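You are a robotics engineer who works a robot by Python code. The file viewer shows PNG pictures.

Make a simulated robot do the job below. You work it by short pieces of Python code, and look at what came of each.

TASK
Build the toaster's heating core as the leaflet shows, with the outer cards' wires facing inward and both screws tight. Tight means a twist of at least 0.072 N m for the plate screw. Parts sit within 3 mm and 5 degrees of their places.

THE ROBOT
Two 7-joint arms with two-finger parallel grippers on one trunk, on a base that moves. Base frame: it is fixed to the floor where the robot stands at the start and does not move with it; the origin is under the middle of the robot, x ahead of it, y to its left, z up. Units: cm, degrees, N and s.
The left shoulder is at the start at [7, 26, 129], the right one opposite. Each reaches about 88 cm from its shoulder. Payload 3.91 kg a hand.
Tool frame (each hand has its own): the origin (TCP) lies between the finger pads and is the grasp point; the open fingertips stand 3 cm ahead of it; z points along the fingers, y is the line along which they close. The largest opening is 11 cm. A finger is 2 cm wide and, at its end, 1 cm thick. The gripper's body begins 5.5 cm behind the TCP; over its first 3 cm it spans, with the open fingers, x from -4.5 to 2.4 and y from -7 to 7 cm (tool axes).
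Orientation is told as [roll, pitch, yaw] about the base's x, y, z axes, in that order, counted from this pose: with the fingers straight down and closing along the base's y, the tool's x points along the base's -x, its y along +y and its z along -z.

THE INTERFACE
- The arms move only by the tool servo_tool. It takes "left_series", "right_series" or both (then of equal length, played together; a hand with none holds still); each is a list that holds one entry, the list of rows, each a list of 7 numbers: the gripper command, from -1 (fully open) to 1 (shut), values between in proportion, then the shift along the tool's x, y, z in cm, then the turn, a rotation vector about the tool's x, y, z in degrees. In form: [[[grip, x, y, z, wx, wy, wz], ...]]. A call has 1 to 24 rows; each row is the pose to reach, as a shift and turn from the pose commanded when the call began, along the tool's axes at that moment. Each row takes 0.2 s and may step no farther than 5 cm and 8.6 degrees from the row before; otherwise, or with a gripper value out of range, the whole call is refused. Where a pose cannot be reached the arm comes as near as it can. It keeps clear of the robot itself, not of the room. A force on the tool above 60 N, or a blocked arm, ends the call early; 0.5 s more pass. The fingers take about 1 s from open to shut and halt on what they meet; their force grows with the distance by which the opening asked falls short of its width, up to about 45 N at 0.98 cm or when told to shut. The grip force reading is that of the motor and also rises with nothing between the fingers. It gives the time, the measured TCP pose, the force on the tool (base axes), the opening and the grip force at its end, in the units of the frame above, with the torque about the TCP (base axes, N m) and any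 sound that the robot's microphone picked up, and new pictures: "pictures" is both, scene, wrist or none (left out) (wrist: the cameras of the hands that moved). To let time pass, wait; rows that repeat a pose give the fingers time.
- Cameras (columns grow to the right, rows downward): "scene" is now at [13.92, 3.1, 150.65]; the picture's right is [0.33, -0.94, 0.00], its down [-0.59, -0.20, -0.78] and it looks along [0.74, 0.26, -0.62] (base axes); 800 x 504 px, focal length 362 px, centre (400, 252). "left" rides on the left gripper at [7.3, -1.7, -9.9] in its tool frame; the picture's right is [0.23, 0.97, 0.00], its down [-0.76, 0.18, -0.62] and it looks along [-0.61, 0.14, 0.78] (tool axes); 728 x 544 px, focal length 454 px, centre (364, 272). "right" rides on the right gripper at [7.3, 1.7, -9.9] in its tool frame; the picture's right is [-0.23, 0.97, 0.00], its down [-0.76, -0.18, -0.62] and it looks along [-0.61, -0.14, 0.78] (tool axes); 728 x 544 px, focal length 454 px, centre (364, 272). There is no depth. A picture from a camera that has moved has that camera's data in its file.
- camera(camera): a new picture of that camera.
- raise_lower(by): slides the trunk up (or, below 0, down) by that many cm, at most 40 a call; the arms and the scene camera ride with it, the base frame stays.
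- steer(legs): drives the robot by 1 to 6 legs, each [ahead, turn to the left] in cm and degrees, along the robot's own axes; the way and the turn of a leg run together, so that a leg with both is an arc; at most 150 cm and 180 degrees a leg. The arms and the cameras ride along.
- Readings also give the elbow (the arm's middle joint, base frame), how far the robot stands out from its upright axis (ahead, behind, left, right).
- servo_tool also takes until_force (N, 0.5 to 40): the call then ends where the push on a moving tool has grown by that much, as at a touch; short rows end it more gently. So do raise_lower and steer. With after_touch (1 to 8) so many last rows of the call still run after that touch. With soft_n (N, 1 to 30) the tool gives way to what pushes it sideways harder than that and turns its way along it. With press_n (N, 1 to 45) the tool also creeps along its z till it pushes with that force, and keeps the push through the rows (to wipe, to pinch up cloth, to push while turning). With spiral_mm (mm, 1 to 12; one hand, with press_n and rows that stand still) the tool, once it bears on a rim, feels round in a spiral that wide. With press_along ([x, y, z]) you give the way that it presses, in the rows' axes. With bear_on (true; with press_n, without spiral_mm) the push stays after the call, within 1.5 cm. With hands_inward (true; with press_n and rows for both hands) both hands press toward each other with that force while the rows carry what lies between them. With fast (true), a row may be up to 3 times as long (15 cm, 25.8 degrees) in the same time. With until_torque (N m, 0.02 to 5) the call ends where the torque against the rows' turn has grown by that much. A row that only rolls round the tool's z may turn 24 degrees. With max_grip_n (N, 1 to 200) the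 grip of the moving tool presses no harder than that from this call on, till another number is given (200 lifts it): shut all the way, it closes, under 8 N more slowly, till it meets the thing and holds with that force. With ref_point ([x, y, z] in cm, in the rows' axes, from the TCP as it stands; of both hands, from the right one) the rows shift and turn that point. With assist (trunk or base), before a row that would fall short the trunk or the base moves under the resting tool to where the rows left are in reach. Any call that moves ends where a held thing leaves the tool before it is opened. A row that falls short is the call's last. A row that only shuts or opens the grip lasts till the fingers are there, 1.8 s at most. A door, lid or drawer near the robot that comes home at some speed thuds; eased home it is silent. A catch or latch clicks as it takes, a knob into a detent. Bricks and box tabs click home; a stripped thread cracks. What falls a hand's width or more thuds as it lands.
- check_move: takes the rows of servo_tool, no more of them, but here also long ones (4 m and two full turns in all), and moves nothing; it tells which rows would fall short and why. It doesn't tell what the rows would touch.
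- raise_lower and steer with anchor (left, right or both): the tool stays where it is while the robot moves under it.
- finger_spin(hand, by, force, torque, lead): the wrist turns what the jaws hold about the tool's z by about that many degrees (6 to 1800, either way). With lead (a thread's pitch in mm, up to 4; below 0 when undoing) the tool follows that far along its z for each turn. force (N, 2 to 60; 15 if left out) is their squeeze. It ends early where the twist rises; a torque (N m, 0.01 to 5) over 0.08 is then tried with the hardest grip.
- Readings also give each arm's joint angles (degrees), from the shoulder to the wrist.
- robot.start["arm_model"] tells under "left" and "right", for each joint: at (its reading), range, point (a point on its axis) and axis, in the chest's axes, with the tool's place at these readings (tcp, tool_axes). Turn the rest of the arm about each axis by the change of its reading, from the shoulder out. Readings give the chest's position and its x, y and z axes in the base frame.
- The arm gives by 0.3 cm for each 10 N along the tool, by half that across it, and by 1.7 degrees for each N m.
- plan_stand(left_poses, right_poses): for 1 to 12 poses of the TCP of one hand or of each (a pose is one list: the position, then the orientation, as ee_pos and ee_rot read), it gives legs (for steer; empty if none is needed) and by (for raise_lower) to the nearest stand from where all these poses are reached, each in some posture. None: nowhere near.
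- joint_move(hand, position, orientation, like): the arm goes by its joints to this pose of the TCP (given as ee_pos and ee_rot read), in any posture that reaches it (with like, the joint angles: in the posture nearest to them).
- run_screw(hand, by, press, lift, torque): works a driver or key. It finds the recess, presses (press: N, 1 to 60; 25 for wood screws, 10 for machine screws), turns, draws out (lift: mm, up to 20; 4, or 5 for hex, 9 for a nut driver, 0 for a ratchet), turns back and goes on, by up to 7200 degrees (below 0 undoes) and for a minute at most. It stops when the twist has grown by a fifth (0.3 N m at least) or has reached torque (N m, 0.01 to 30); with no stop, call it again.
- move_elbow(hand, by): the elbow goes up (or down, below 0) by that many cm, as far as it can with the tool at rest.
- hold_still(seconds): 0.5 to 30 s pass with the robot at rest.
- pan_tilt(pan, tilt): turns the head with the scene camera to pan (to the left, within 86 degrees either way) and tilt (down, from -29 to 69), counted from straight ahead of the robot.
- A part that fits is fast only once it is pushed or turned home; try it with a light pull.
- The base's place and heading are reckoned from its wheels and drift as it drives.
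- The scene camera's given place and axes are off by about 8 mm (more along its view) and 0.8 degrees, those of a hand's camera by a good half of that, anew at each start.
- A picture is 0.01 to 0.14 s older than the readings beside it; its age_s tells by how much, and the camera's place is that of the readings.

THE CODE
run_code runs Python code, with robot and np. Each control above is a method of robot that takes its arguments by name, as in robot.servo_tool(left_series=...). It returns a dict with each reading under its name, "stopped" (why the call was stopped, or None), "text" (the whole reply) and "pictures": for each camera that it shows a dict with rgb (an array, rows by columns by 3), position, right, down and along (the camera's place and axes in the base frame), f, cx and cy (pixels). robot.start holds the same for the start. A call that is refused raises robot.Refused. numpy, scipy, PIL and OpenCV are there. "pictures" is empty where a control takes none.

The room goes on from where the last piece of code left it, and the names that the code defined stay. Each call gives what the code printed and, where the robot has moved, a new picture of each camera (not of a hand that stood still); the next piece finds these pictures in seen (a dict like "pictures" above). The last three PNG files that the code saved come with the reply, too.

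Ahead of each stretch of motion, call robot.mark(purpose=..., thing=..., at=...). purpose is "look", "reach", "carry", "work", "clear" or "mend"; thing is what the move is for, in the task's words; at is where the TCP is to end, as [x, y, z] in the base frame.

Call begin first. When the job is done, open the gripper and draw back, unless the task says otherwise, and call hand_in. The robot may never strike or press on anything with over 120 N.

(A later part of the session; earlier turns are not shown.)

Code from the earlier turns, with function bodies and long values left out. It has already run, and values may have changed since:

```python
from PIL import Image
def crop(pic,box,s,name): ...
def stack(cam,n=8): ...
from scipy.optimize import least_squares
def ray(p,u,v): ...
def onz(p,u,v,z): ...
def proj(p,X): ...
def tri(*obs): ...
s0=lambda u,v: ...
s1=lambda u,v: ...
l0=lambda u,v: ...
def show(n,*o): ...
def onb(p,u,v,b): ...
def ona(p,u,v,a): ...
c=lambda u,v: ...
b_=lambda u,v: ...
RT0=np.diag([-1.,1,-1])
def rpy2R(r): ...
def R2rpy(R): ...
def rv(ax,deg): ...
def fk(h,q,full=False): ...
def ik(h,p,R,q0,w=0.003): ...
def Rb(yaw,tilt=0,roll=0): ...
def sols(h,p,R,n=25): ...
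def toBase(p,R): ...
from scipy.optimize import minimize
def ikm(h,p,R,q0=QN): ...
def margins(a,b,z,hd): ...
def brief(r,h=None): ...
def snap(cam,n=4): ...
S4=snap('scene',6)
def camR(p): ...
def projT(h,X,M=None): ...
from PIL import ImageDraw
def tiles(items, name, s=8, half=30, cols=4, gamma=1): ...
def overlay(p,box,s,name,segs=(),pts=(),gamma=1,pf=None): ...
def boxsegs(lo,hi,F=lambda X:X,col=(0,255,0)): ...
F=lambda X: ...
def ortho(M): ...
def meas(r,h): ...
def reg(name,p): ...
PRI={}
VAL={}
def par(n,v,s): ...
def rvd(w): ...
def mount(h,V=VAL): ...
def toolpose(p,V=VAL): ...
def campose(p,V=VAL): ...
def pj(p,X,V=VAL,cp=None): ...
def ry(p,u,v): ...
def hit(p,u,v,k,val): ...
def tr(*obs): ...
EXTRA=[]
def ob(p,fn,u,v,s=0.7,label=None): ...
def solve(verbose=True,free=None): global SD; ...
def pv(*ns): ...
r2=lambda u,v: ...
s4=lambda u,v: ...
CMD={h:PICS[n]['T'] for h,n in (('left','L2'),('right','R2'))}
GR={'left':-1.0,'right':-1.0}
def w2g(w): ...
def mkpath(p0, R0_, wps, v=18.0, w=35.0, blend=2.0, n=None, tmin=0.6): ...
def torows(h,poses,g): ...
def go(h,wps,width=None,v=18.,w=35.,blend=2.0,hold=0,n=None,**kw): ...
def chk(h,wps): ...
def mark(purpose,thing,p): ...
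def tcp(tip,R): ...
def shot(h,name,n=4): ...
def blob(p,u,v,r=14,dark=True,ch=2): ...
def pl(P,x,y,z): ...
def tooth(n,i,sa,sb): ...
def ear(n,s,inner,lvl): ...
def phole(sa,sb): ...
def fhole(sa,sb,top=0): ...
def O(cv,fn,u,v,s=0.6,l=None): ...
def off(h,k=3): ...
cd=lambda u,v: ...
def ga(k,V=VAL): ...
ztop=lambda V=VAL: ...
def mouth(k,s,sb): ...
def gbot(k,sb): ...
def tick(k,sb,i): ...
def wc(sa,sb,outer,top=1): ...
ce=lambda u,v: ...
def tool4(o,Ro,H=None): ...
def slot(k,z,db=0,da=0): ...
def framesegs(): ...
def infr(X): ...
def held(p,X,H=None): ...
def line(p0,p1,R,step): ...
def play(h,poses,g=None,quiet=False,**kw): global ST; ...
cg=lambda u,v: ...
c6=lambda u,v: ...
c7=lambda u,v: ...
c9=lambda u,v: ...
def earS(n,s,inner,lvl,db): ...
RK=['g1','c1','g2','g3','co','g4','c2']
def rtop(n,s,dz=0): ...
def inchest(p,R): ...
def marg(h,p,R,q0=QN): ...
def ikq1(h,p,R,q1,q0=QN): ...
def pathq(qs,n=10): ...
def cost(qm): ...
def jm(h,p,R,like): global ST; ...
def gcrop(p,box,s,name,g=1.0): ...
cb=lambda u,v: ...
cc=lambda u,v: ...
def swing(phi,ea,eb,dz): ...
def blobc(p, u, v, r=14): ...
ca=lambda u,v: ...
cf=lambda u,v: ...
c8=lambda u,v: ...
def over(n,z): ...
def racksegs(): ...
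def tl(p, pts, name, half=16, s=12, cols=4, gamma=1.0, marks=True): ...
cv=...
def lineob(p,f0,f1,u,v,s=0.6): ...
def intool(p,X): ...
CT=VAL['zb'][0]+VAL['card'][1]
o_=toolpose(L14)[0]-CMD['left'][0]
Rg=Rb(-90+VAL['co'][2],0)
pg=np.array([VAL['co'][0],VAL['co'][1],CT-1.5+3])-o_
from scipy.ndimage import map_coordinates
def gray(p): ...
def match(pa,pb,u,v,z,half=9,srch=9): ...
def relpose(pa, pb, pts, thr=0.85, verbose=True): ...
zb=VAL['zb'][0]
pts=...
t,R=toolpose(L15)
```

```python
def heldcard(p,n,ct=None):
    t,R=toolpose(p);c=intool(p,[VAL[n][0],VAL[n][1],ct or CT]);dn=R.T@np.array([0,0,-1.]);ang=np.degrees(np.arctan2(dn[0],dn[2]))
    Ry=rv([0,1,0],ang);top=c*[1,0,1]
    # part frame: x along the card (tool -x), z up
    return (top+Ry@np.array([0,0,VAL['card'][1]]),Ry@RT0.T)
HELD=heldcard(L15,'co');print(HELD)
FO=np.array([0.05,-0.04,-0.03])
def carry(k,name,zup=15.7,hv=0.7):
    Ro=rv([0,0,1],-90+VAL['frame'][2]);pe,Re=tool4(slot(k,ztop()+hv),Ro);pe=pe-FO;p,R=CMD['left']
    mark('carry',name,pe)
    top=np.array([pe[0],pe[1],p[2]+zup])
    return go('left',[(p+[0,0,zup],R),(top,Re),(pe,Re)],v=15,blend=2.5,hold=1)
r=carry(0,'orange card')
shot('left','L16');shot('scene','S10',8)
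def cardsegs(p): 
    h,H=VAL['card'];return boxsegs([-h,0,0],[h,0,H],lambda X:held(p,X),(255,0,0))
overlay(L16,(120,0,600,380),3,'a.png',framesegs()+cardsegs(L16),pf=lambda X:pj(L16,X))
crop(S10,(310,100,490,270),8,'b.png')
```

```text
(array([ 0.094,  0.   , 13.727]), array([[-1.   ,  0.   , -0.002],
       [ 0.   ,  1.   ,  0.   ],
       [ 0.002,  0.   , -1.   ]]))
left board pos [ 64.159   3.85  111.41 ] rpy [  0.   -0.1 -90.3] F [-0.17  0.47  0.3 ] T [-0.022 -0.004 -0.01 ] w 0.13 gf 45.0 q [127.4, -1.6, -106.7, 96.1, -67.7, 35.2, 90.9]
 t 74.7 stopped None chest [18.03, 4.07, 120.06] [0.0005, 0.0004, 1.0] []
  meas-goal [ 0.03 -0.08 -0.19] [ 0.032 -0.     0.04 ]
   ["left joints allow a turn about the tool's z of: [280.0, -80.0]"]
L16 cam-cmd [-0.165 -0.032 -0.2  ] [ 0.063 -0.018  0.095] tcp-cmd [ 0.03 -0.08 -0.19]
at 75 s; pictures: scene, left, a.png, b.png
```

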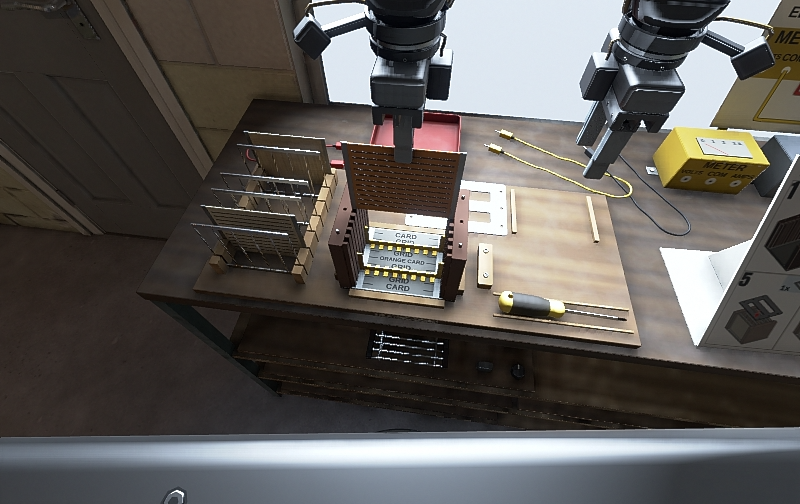

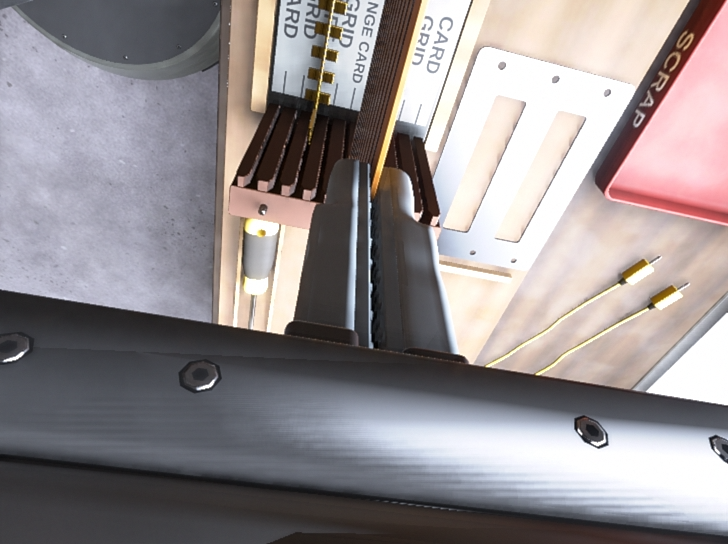

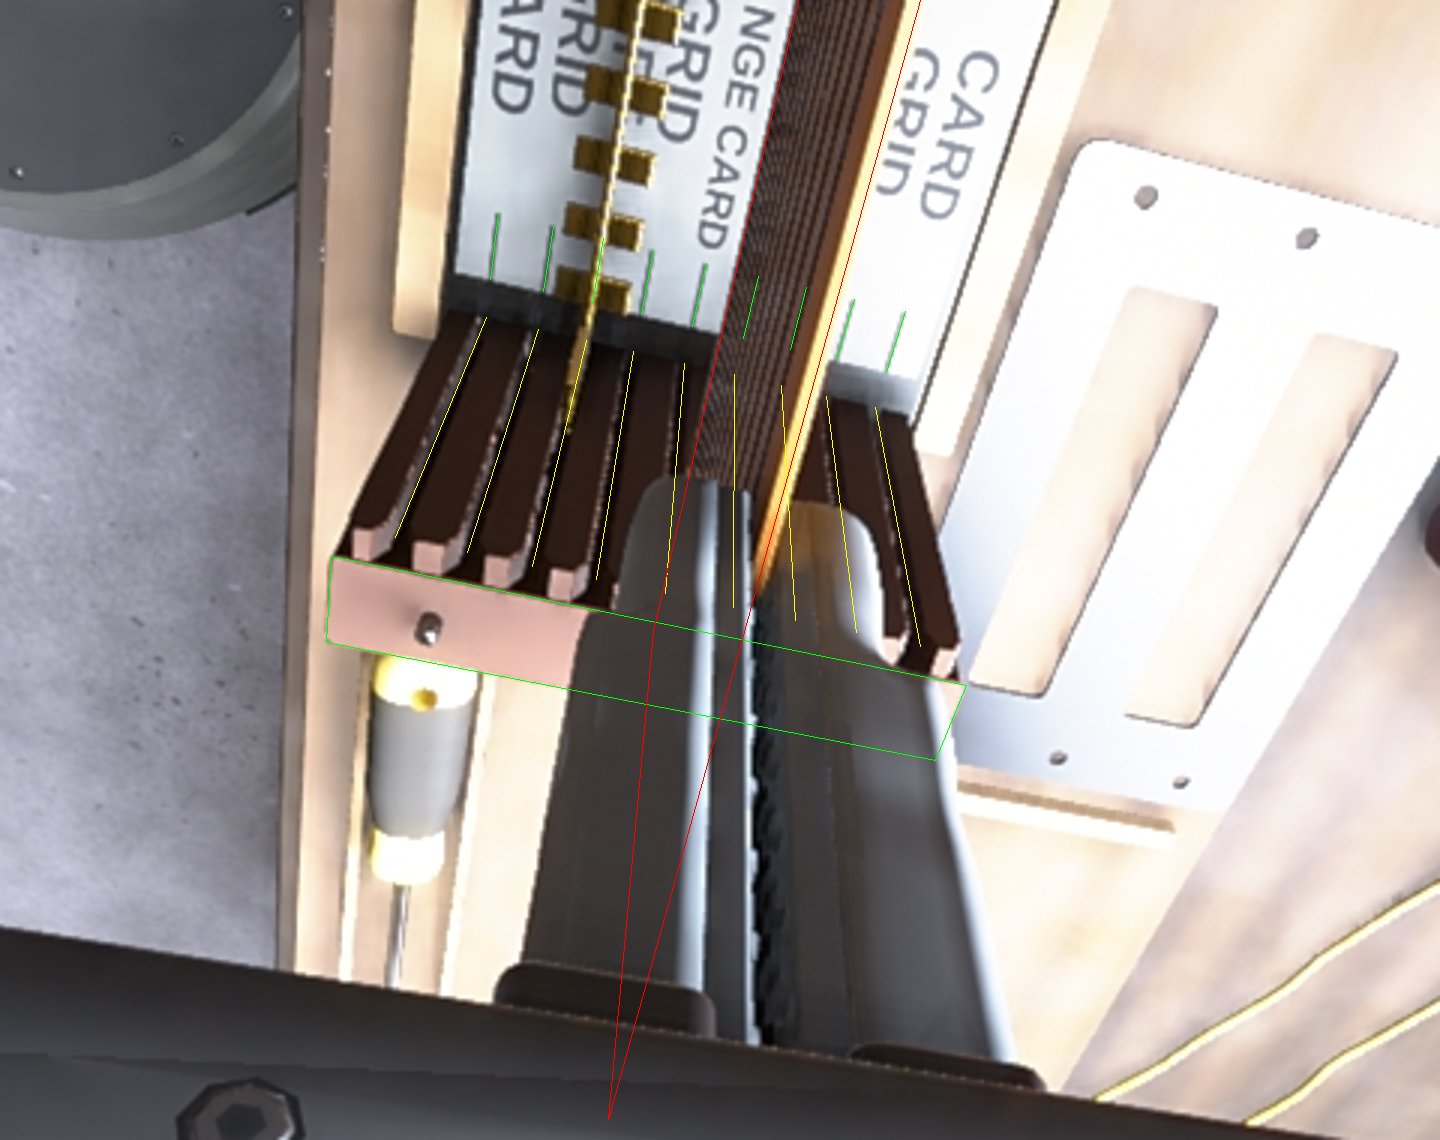

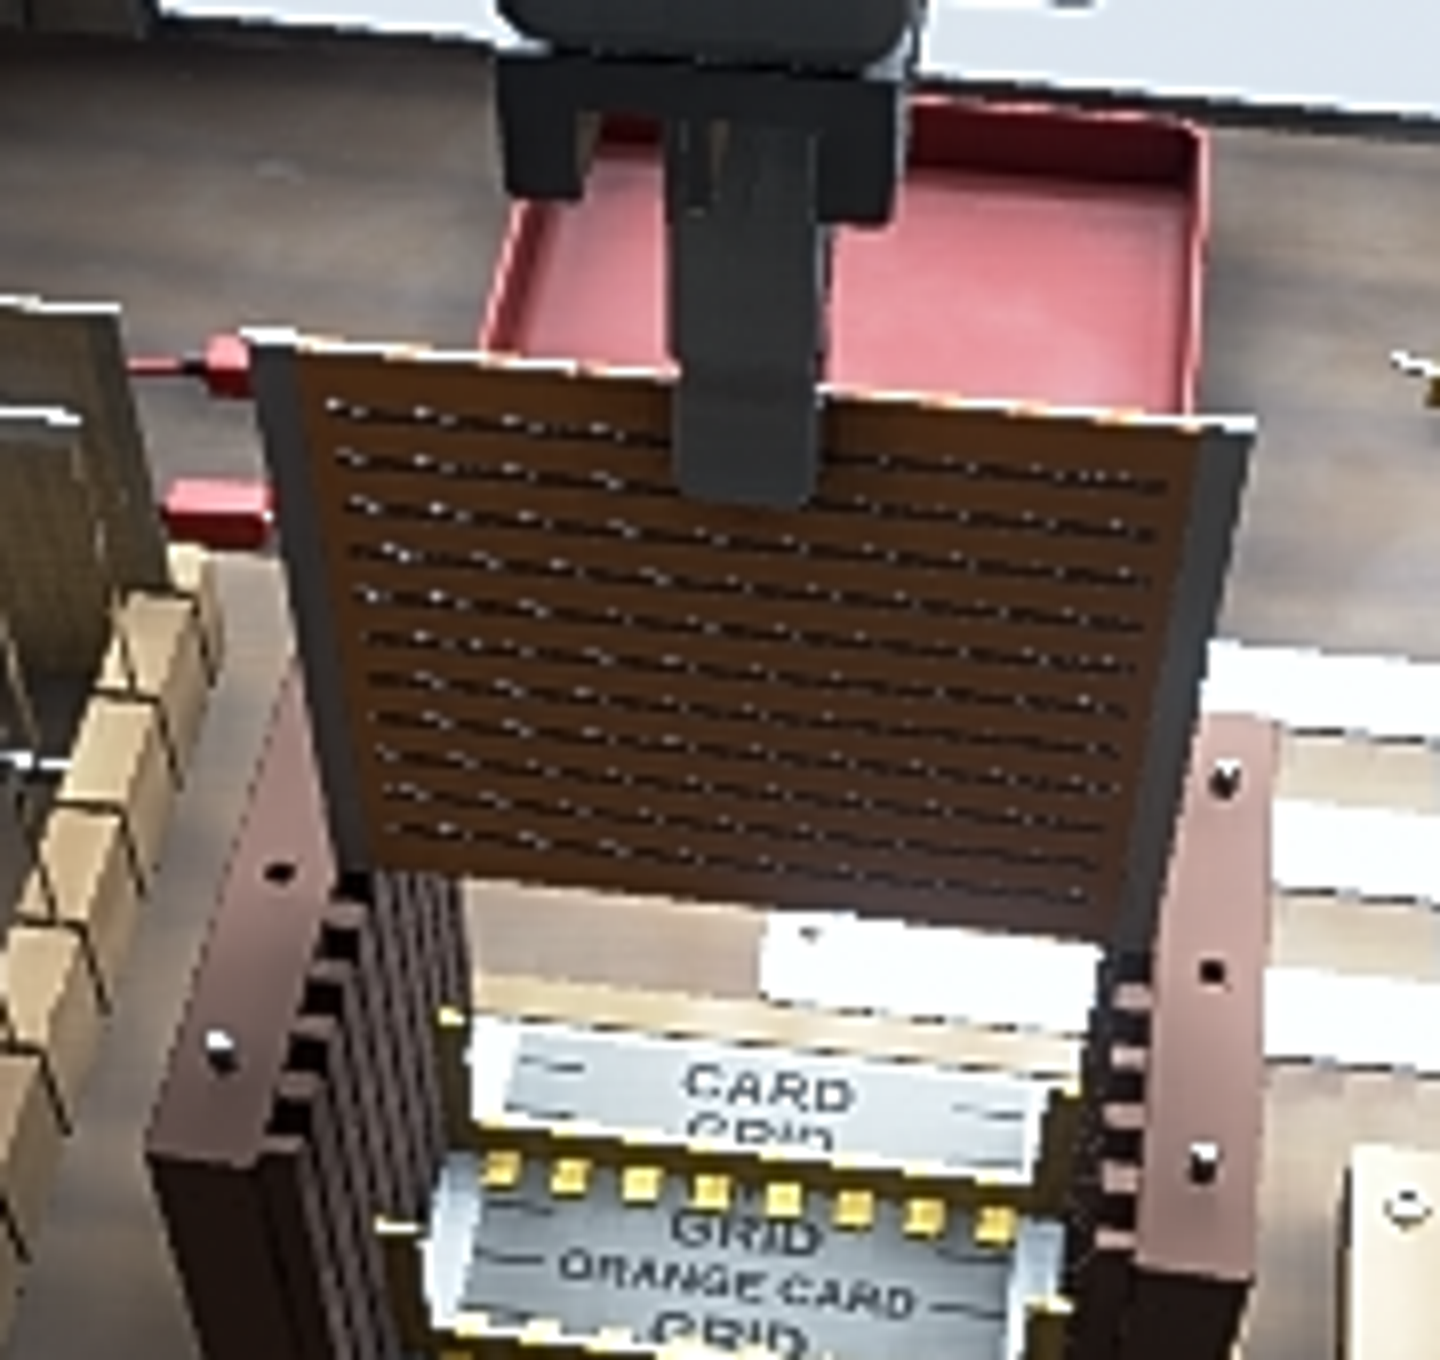

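```python
def edge(p,X0,X1,dirv,rng_=0.45,pf=None,n=40,chan=None):
    # offset (cm along dirv) of the strongest step edge near the segment
    pf=pf or (lambda X:pj(p,X));X0=np.array(X0);X1=np.array(X1);ds=np.linspace(-rng_,rng_,91);S=X0+(X1-X0)*np.linspace(0,1,n)[:,None]
    im=(p['rgb'].astype(np.float32)/255.);prof=[]
    for d in ds:
        q=pf(S+d*np.array(dirv));prof.append([map_coordinates(im[...,c],[q[:,1]-.5,q[:,0]-.5],order=1,mode='nearest') for c in range(3)])
    prof=np.array(prof);g=np.linalg.norm(np.gradient(prof.mean(2),axis=0),axis=1);k=g.argmax();lo=k;hi=k
    while lo>0 and g[lo-1]>0.4*g[k]: lo-=1
    while hi<90 and g[hi+1]>0.4*g[k]: hi+=1
    w=g[lo:hi+1]-0.4*g[k];return float((w*ds[lo:hi+1]).sum()/w.sum())
def fr(a,b,z=0): return pl(VAL['frame'],a,b,ztop()+z)
def scenecheck(S,L,zr=(0.3,3.0),verbose=True):
    pf=lambda X:pj(S4,X);fd=VAL['fd'];h=VAL['card'][0];e=[0,1,0]
    a0=infr(held(L,[0,0,0]))[0];ar=(-6.2,max(a0-1.0,-4.0)) if a0>-3 else None
    wl=edge(S,fr(-6,fd[2]),fr(4,fd[2]),e,pf=pf);wr=edge(S,fr(-6,-fd[2]),fr(-0.5,-fd[2]),e,pf=pf)
    cl=edge(S,held(L,[-h,0,zr[0]]),held(L,[-h,0,zr[1]]),e,pf=pf);cr=edge(S,held(L,[h,0,zr[0]]),held(L,[h,0,zr[1]]),e,pf=pf)
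    cl2=edge(S,held(L,[-h,0,8]),held(L,[-h,0,11.5]),e,pf=pf);cr2=edge(S,held(L,[h,0,7]),held(L,[h,0,11.5]),e,pf=pf)
    if verbose: print('walls',round(wl,3),round(wr,3),'part low',round(cl,3),round(cr,3),'high',round(cl2,3),round(cr2,3),'-> extra b',round((cl+cr-wl-wr)/2,3),round((cl2+cr2-wl-wr)/2,3))
    return (cl+cr-wl-wr)/2
cf=lambda u,v:(L16,120+u/3,v/3)
for k,sb,i,u,v in [(-4,-1,0,499,213),(-3,-1,0,553,226),(-1,-1,0,652,250),(0,-1,0,706,264),(4,-1,0,905,312),(3,-1,0,853,300),(-4,-1,1,491,281),(0,-1,1,693,328),(4,-1,1,886,373)]: O(cf,tick(k,sb,i),u,v,0.5)
for k,s,u,v in [(-4,-1,377,530),(-4,1,415,539),(-3,-1,445,545),(-3,1,486,554),(-2,-1,510,559),(-2,1,551,566),(-1,-1,575,571),(4,1,941,647)]: O(cf,mouth(k,s,-1),u,v,0.7)
O(cf,wc(-1,-1,0),331,556,.8);O(cf,wc(-1,-1,1),326,643,.8)
for sa,sb,uv in ((-1,1,(502,66)),(0,1,(556,79)),(1,1,(607,92)),(0,-1,(473,253)),(1,-1,(514,261))):
    c_,a_=blobc(L16,*uv,6);ob(L16,phole(sa,sb),*c_,0.5,'ph')
solve();pv('eL16','frame','dleft','fd');print(toolpose(L16)[0]-CMD['left'][0])
for s in (1,-1): print(infr(held(L16,[s*VAL['card'][0],0,0])))
scenecheck(S10,L16)
print('wall inner, hand cam',edge(L16,fr(-6.2,-VAL['fd'][0]),fr(-1.5,-VAL['fd'][0]),[0,1,0],.25),edge(L16,fr(-6.2,-VAL['fd'][2]),fr(-1.5,-VAL['fd'][2]),[0,1,0],.25))
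```

```text
cost 261.7 dof 705
eL16 [ 0.03  -0.037  0.033  0.044  0.034 -0.025] +- [0.03 0.03 0.04 0.05 0.05 0.05]
frame [64.17   3.958 -0.351] +- [0.02 0.02 0.06]
dleft [-0.024  0.184  0.411 -0.563 -0.219 -0.145] +- [0.02 0.04 0.06 0.07 0.06 0.06]
fd [7.657 7.016 9.695 6.58  0.143 0.948 0.425] +- [0.02 0.01 0.02 0.02 0.03 0.05 0.  ]
[-0.038 -0.093 -0.162]
[-0.078 -7.58   0.554]
[-0.092  7.505  0.578]
walls 0.061 -0.02 part low 0.146 -0.011 high 0.176 0.025 -> extra b 0.048 0.08
wall inner, hand cam -0.03567316912318585 -0.005680643861034117
at 75 s; pictures: none, as the robot has not moved
```

```python
def insert(L,name,da,db,zend=-12.33,dyaw=0,uf=3.5):
    p,R=CMD['left'];p=p+[da,db,0];R=rv([0,0,1],dyaw)@R;z0=infr(held(L,[0,0,0]))[2];drop=z0-zend
    mark('carry',name,p-[0,0,drop]);d1=z0+0.9
    poses=[(p-[0,0,0.12],R)]+line(p-[0,0,0.12],p-[0,0,d1],R,0.25)+line(p-[0,0,d1],p-[0,0,drop-0.6],R,0.95)+line(p-[0,0,drop-0.6],p-[0,0,drop],R,0.21)
    r=play('left',poses,until_force=uf);m=meas(r,'left');print('bottom at',infr(held(m,[0,0,0])),len(poses));return r
r=insert(L16,'orange card',0.085,0.015)
shot('left','L17');
```

```text
left board pos [64.222  3.852 98.72 ] rpy [  0.   -0.1 -90.5] F [-0.948 -0.024 -1.   ] T [-0.007  0.012 -0.05 ] w 0.13 gf 44.6 q [114.4, -3.5, -113.4, 99.7, -61.3, 19.9, 94.9]
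 t 81.3 stopped None chest [18.02, 3.97, 119.87] [0.0001, -0.0001, 1.0] []
  meas-goal [ 0.009 -0.094  0.016] [ 0.032 -0.    -0.16 ]
   ["left joints allow a turn about the tool's z of: [250.0, -80.0]"]
bottom at [  0.053  -0.037 -12.152] 22
L17 cam-cmd [-0.017 -0.107 -0.005] [ 0.093 -0.139 -0.062] tcp-cmd [ 0.009 -0.094  0.016]
at 81 s; pictures: scene, left
```

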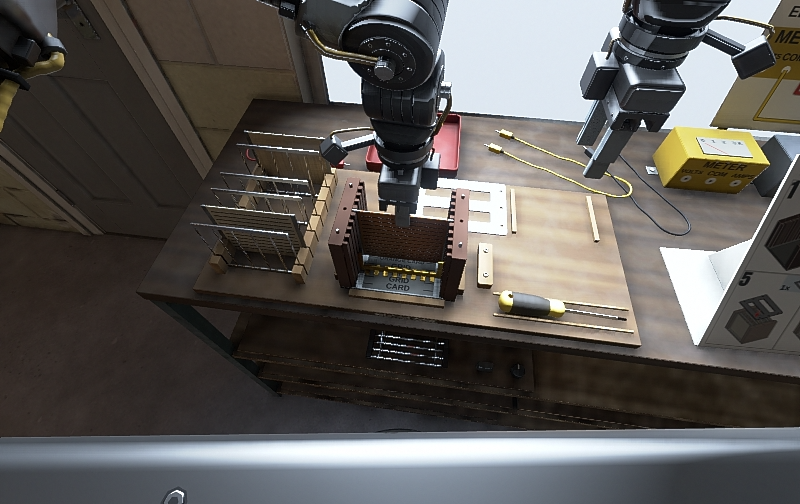

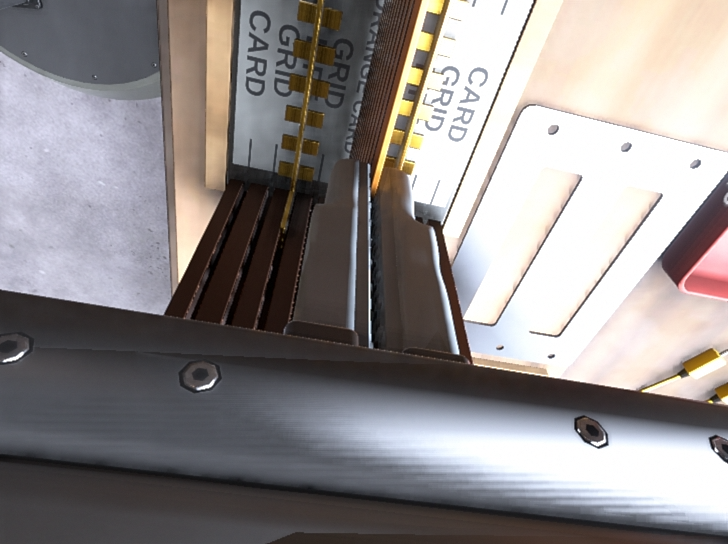

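```python
RO=np.array([-0.1,0.12,0.08])
def release_and_next(name,nxt,nname,dz=-0.12,width=1.8,w2=1.8,shift=0):
    p,R=CMD['left'];p=p+[shift,0,dz];mark('clear',name,p+[0,0,5])
    play('left',[(p,R)]*2,g=[GR['left'],w2g(width)] if dz else w2g(width),quiet=True) if False else None
    r=play('left',[(p,R)]*3,g=w2g(width),quiet=True)
    Rn=Rb(-90+VAL['frame'][2],0);pe=np.array([VAL[nxt][0],VAL[nxt][1],CT+2.0+3])-RO
    mark('reach',nname,pe)
    path=mkpath(p,R,[(np.array([p[0],p[1],103.5]),R),(np.array([pe[0],pe[1],103.0]),Rn),(pe,Rn)],v=15,blend=2.2);path+=[path[-1]]
    return play('left',path,g=[w2g(width)]*4+[w2g(w2)]*(len(path)-4))
r=release_and_next('orange card','c1','outer card')
shot('left','L18')
def rackpts(L,n):
    pts=[pj(L,rtop(m,-1)(VAL)) for m in [n]+[x for x in RK if x!=n and x not in GONE and abs(VAL[x][0]-VAL[n][0])<8]][:4]
    return pts
GONE=['co']
cv=tl(L18,rackpts(L18,'c1')+[pj(L18,pl(VAL['c1'],0,y,CT)) for y in (4.5,2,-2)],'a.png',gamma=1.2)
```

```text
left board pos [ 63.231  27.902 100.91 ] rpy [ -0.1  -0.1 -90.5] F [-0.486  0.462  0.4  ] T [-0.015 -0.016 -0.03 ] w 1.83 gf 0.1 q [120.8, 29.2, -122.7, 114.8, -63.9, 17.3, 73.4]
 t 85.1 stopped None chest [17.99, 3.99, 119.84] [-0.0001, 0.0, 1.0] []
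  meas-goal [0.019 0.078 0.136] [-0.099  0.101 -0.149]
   ["left joints allow a turn about the tool's z of: [250.0, -100.0]"]
L18 cam-cmd [ 0.11  -0.019 -0.114] [-0.164  0.01  -0.02 ] tcp-cmd [0.019 0.078 0.136]
at 85 s; pictures: scene, left, a.png
```

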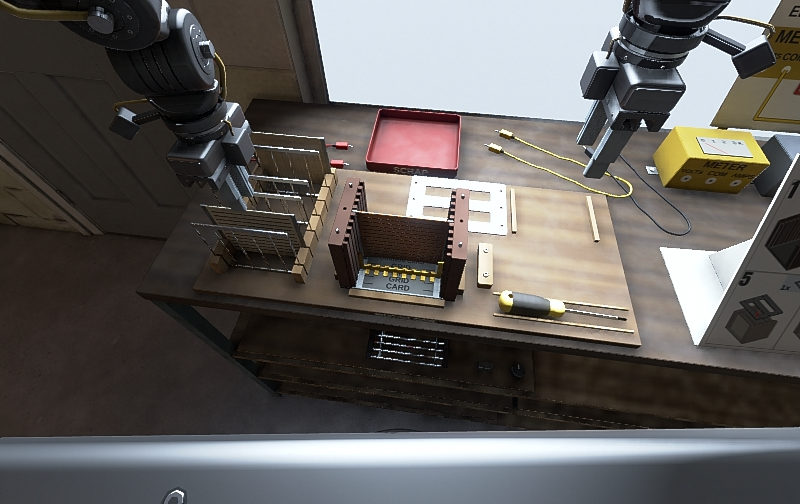

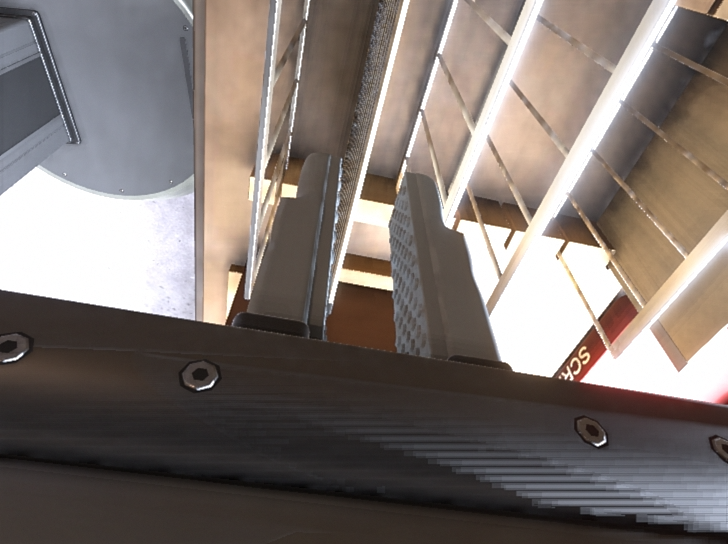

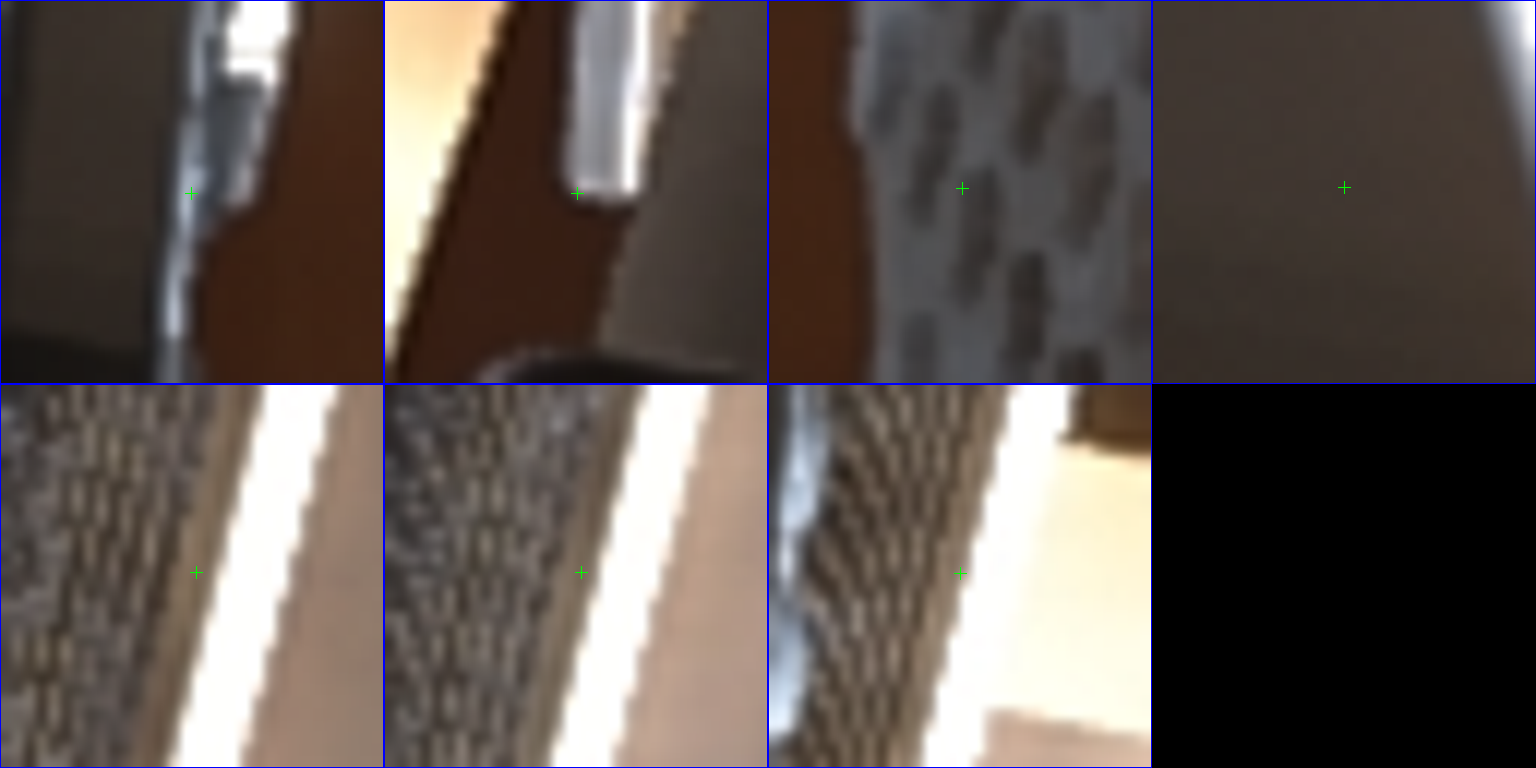

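```python
O(cv,rtop('c1',-1),219,207,.6);O(cv,rtop('g1',-1),600,205,.7)
for x,y in ((253,572),(632,572),(1000,573)):
    _,u,v=cv(x,y);lineob(L18,rtop('c1',1),rtop('c1',-1),u,v)
def autopts(p,zs):
    g=(gray(p)*255).astype(np.uint8);return g
def grasp(L,n,name,depth,Lname,pts):
    global HELD
    solve(verbose=False,free=['e'+L['name']]+RK);pv('e'+L['name'],n)
    t,R=toolpose(L);o_=t-CMD['left'][0]
    p,Rg=CMD['left'];d=np.array([VAL[n][0],VAL[n][1],CT-depth+3])-t;print('correction',d)
    d[1]=0 if abs(d[1])<0.25 else d[1]
    pg=p+d;mark('reach',name,pg)
    go('left',[(pg,Rg)],v=6,quiet=True);r=play('left',[(pg,Rg)],g=1.0)
    L2_=shot('left',Lname);relpose(L,L2_,pts);HELD=heldcard(L2_,n);print('held',HELD[0],intool(L2_,[VAL[n][0],VAL[n][1],CT]));return r
pts=[(250,176,87.5),(249,198,87.5),(231,265,zb+1.2),(229,273,zb+1.2),(440,55,zb+.3),(423,109,zb+.3),(305,20,zb+.3),(297,82,zb+.3),(505,246,zb),(512,230,87.5),(558,257,87.5),(583,357,84),(512,82,CT-.9),(488,138,CT-.9),(594,149,CT-.9),(680,8,87.5),(74,142,30)][:-1]
r=grasp(L18,'c1','outer card',1.5,'L19',pts)
FO=np.array([-0.03,-0.08,-0.13])
if r['left_width']>0.05:
    r=carry(4,'outer card');GONE.append('c1')
    shot('left','L20');shot('scene','S11',8)
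    overlay(L20,(120,0,600,380),3,'a.png',framesegs()+cardsegs(L20),pf=lambda X:pj(L20,X))
    crop(S11,(310,80,490,250),7,'b.png')
```

```text
eL18 [-0.087  0.016 -0.024  0.004  0.007 -0.005] +- [0.03 0.05 0.05 0.06 0.06 0.06]
c1 [63.143 27.946 -0.239] +- [0.02 0.03 0.13]
correction [-0.046  0.076 -3.407]
left board pos [63.188 27.832 97.48 ] rpy [ -0.1  -0.1 -90.5] F [ 0.154  0.162 -1.4  ] T [0.   0.   0.02] w 0.11 gf 45.0 q [116.5, 29.0, -123.5, 114.6, -62.6, 13.0, 73.5]
 t 87.5 stopped None chest [18.02, 3.99, 119.84] [0.0001, 0.0001, 1.0] []
  meas-goal [0.023 0.007 0.113] [-0.099  0.101 -0.149]
   ["left joints allow a turn about the tool's z of: [250.0, -100.0]"]
L19 cam-cmd [-0.026  0.021 -0.036] [-0.103  0.061 -0.05 ] tcp-cmd [0.023 0.007 0.113]
12 matches [np.float64(0.97), np.float64(0.98), np.float64(0.98), np.float64(0.98), np.float64(0.96), np.float64(0.93), np.float64(0.99), np.float64(1.0), np.float64(0.93), np.float64(0.98), np.float64(0.98), np.float64(0.95)] res [ 0.3  0.3 -0.3  0.1  0.1 -0.  -0.1  0.1  0.3  0.3  0.2 -0.5 -0.2 -0.2 -0.2  0.4  0.1  0.1 -0.3  0.1 -0.2  0.   3.  -5.3] 
 e [ 0.005  0.009 -0.042 -0.118 -0.024  0.03 ] +- [0.016 0.014 0.039]
held [ 0.15   0.    13.634] [ 0.104 -0.025  1.509]
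left board pos [ 69.5     3.807 111.56 ] rpy [ -0.1   0.  -90.5] F [-0.486  0.462 -0.7  ] T [-0.007  0.012  0.04 ] w 0.11 gf 45.1 q [126.6, -6.3, -113.2, 81.0, -68.6, 40.0, 78.9]
 t 91.3 stopped None chest [18.0, 4.1, 119.83] [0.0003, 0.0003, 1.0] []
  meas-goal [-0.094 -0.1   -0.05 ] [ 0.22   0.098 -0.149]
   ["left joints allow a turn about the tool's z of: [180.0, -100.0]"]
L20 cam-cmd [-0.07  -0.119 -0.024] [ 0.11  -0.069  0.012] tcp-cmd [-0.094 -0.1   -0.05 ]
at 91 s; pictures: scene, left, a.png, b.png
```

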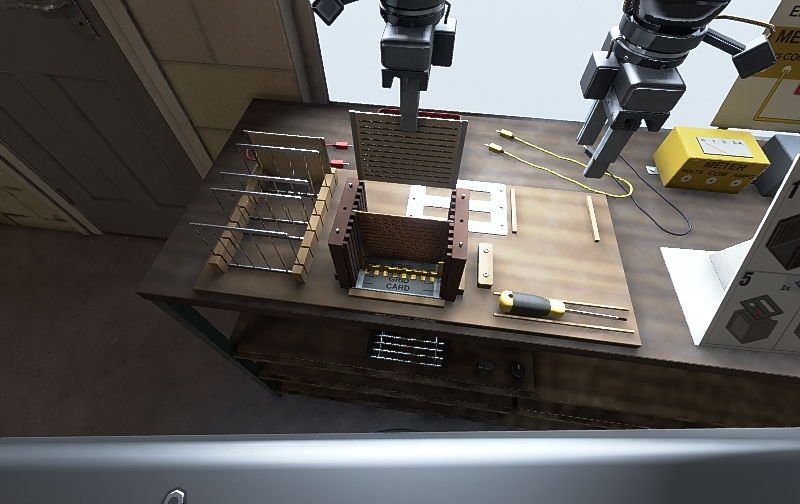

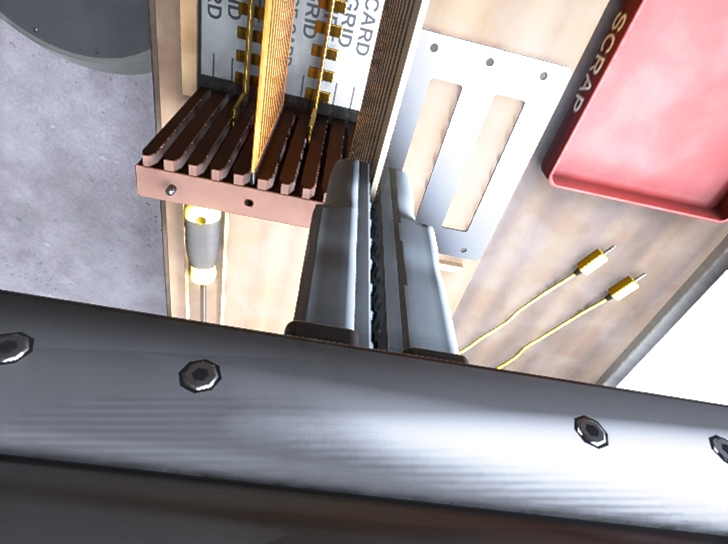

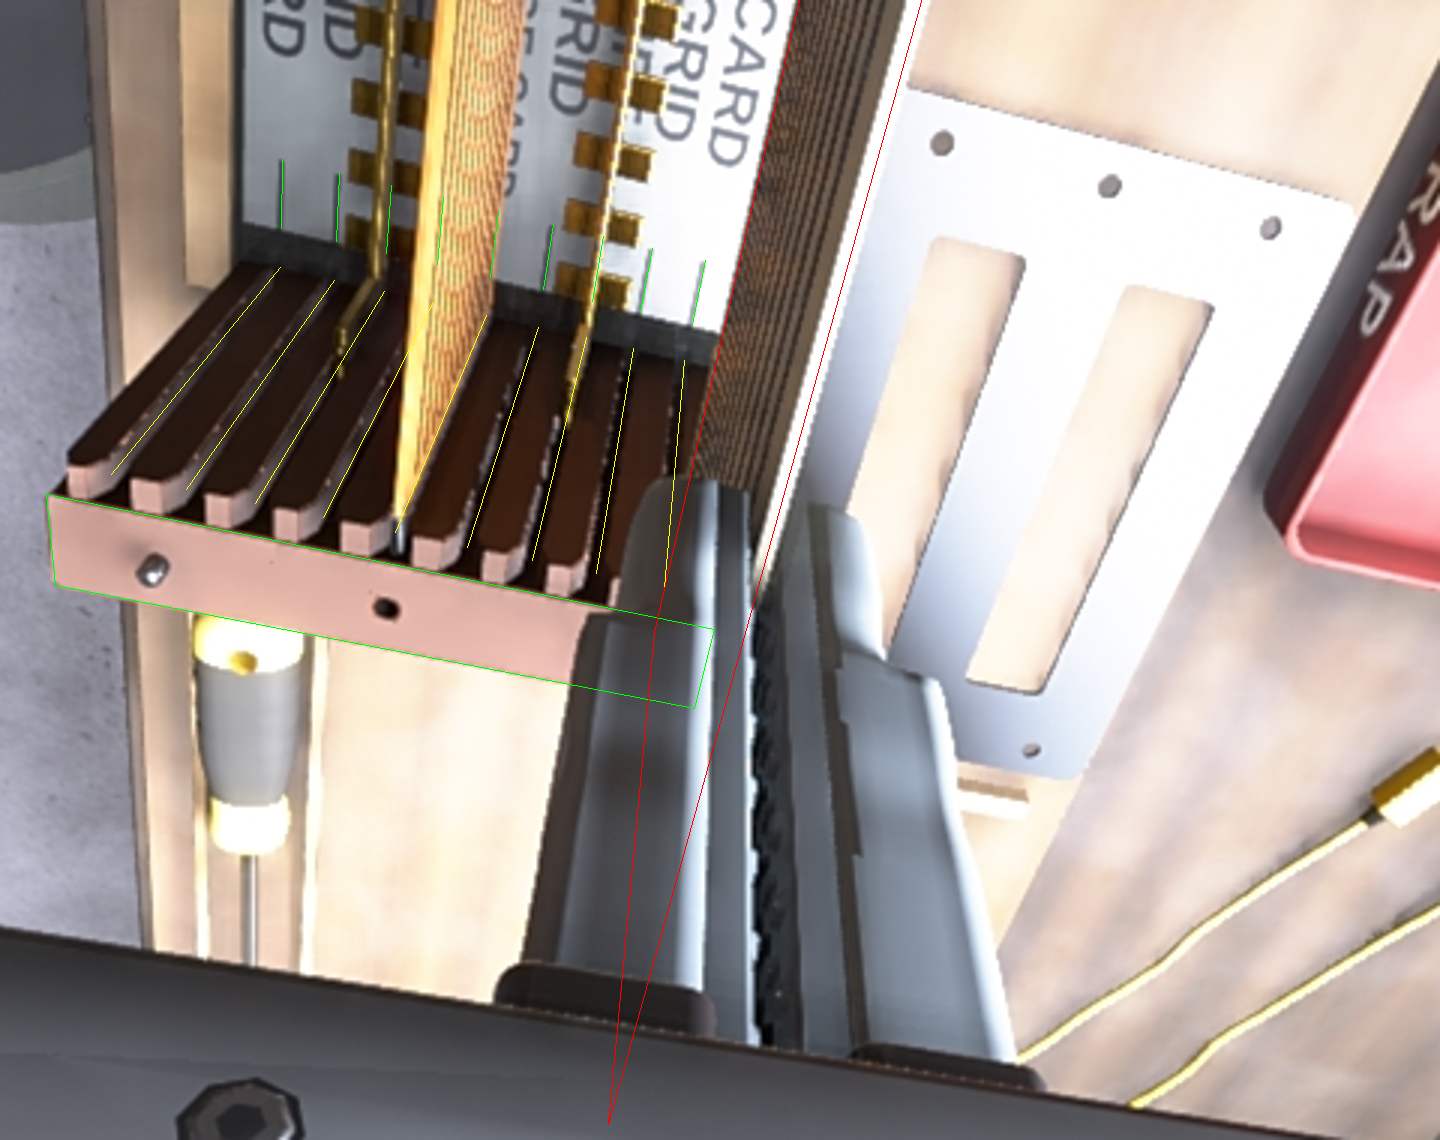

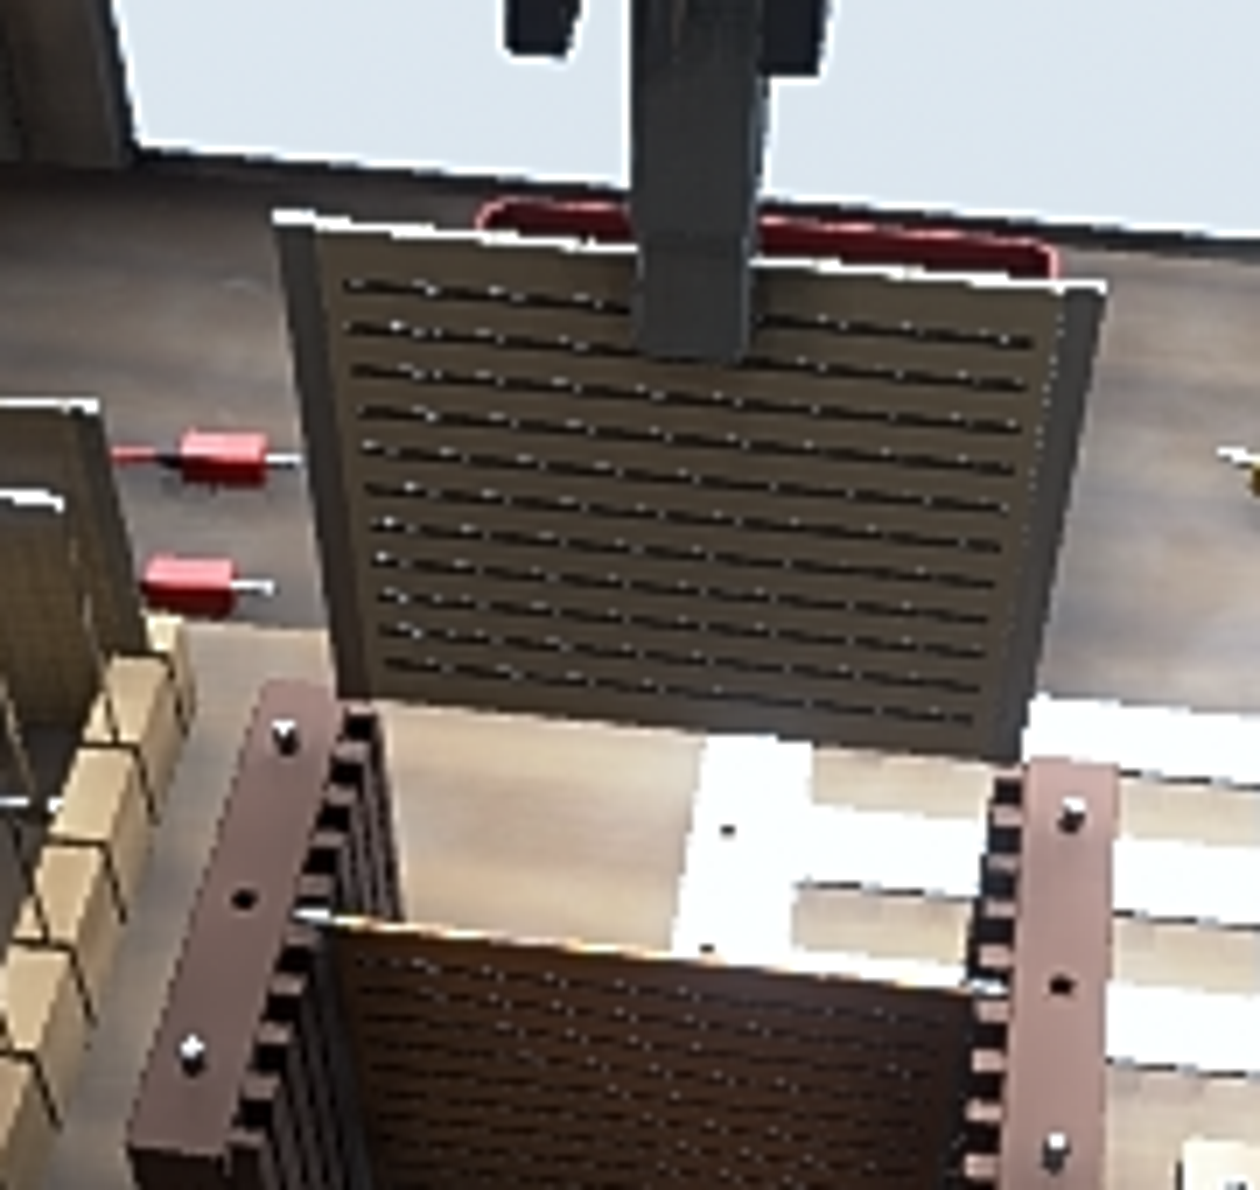

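```python
cf=lambda u,v:(L20,120+u/3,v/3)
for k,sb,i,u,v in [(-4,-1,0,281,160),(-3,-1,0,337,174),(1,-1,0,551,226),(3,-1,0,650,249),(4,-1,0,703,262),(-4,-1,1,280,231),(1,-1,1,543,291),(4,-1,1,691,326)]: O(cf,tick(k,sb,i),u,v,0.5)
for k,s,u,v in [(-4,-1,91,467),(-4,1,131,477),(-3,-1,163,484),(-3,1,205,492),(-2,-1,231,497),(-2,1,273,508),(-1,-1,300,512),(-1,1,341,521),(0,-1,371,527),(0,1,413,537),(1,-1,444,542),(1,1,485,551),(2,-1,509,555),(2,1,550,564),(3,-1,574,569)]: O(cf,mouth(k,s,-1),u,v,0.7)
O(cf,wc(-1,-1,0),46,493,.8);O(cf,wc(-1,-1,1),55,585,.8)
c_,a_=blob(L20,248,203,r=7,ch=0);ob(L20,fhole(0,-1),*c_,0.4,'fh')
for sa,sb,uv in ((-1,1,(434,48)),(0,1,(490,62)),(1,1,(543,76))):
    c_,a_=blobc(L20,*uv,6);ob(L20,phole(sa,sb),*c_,0.5,'ph')
solve();pv('eL20','frame','dleft','fd','gv');print(toolpose(L20)[0]-CMD['left'][0])
for s in (1,-1): print(infr(held(L20,[s*VAL['card'][0],0,0])))
scenecheck(S11,L20)
```

```text
cost 285.6 dof 770
eL20 [0.055 0.011 0.049 0.044 0.017 0.022] +- [0.03 0.03 0.03 0.05 0.05 0.05]
frame [64.173  3.96  -0.368] +- [0.02 0.02 0.05]
dleft [-0.024  0.199  0.412 -0.514 -0.217 -0.14 ] +- [0.02 0.04 0.06 0.06 0.05 0.05]
fd [7.653 7.011 9.693 6.575 0.143 0.952 0.421] +- [0.02 0.01 0.02 0.01 0.02 0.05 0.  ]
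gv [1.403 2.703 3.997 5.392] +- [0.01 0.01 0.01 0.01]
[-0.027 -0.098  0.012]
[ 5.383 -7.511  0.816]
[5.39  7.572 0.871]
walls 0.097 -0.036 part low 0.146 0.053 high 0.185 0.065 -> extra b 0.069 0.094
at 91 s; pictures: none, as the robot has not moved
```

```python
r=insert(L20,'outer card',0.01,-0.06,zend=-12.38)
zb_=infr(held(meas(r,'left'),[0,0,0]))[2]
shot('left','L21')
if zb_<-11.9:
    r=release_and_next('outer card','c2','outer card',dz=-max(0,min(0.3,zb_+12.3)))
    shot('left','L22')
    cv=tl(L22,rackpts(L22,'c2')[:2]+[pj(L22,rtop('g3',-1)(VAL)),pj(L22,rtop('g2',-1)(VAL))]+[pj(L22,pl(VAL['c2'],0,y,CT)) for y in (4.5,2,-2)],'a.png',gamma=1.2)
```

```text
left board pos [69.653  3.76  98.4  ] rpy [ -0.1  -0.1 -90.5] F [-0.074  0.441  1.2  ] T [-0.046 -0.049  0.02 ] w 0.11 gf 45.1 q [113.1, -6.5, -117.4, 85.8, -61.4, 24.9, 84.7]
 t 98.2 stopped None chest [17.98, 4.0, 120.02] [0.0002, 0.0, 1.0] []
  meas-goal [ 0.049 -0.087  0.014] [ 0.12   0.099 -0.15 ]
   ["left joints allow a turn about the tool's z of: [270.0, -90.0]"]
bottom at [  5.457  -0.039 -12.378] 23
L21 cam-cmd [-0.025 -0.025 -0.08 ] [ 0.229  0.088 -0.033] tcp-cmd [ 0.049 -0.087  0.014]
left board pos [ 81.264  27.921 100.88 ] rpy [ -0.1  -0.1 -90.5] F [ 0.074 -0.441 -0.1  ] T [-0.028 -0.023 -0.01 ] w 1.84 gf 0.1 q [111.4, 7.4, -132.8, 59.0, -65.4, 38.2, 43.5]
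 t 102.5 stopped None chest [17.89, 3.98, 119.84] [0.0001, 0.0001, 1.0] []
  meas-goal [0.024 0.153 0.106] [-0.099  0.101 -0.132]
   ["left joints allow a turn about the tool's z of: [220.0, -140.0]"]
L22 cam-cmd [0.008 0.093 0.026] [-0.083  0.016  0.014] tcp-cmd [0.024 0.153 0.106]
at 102 s; pictures: scene, left, a.png
```

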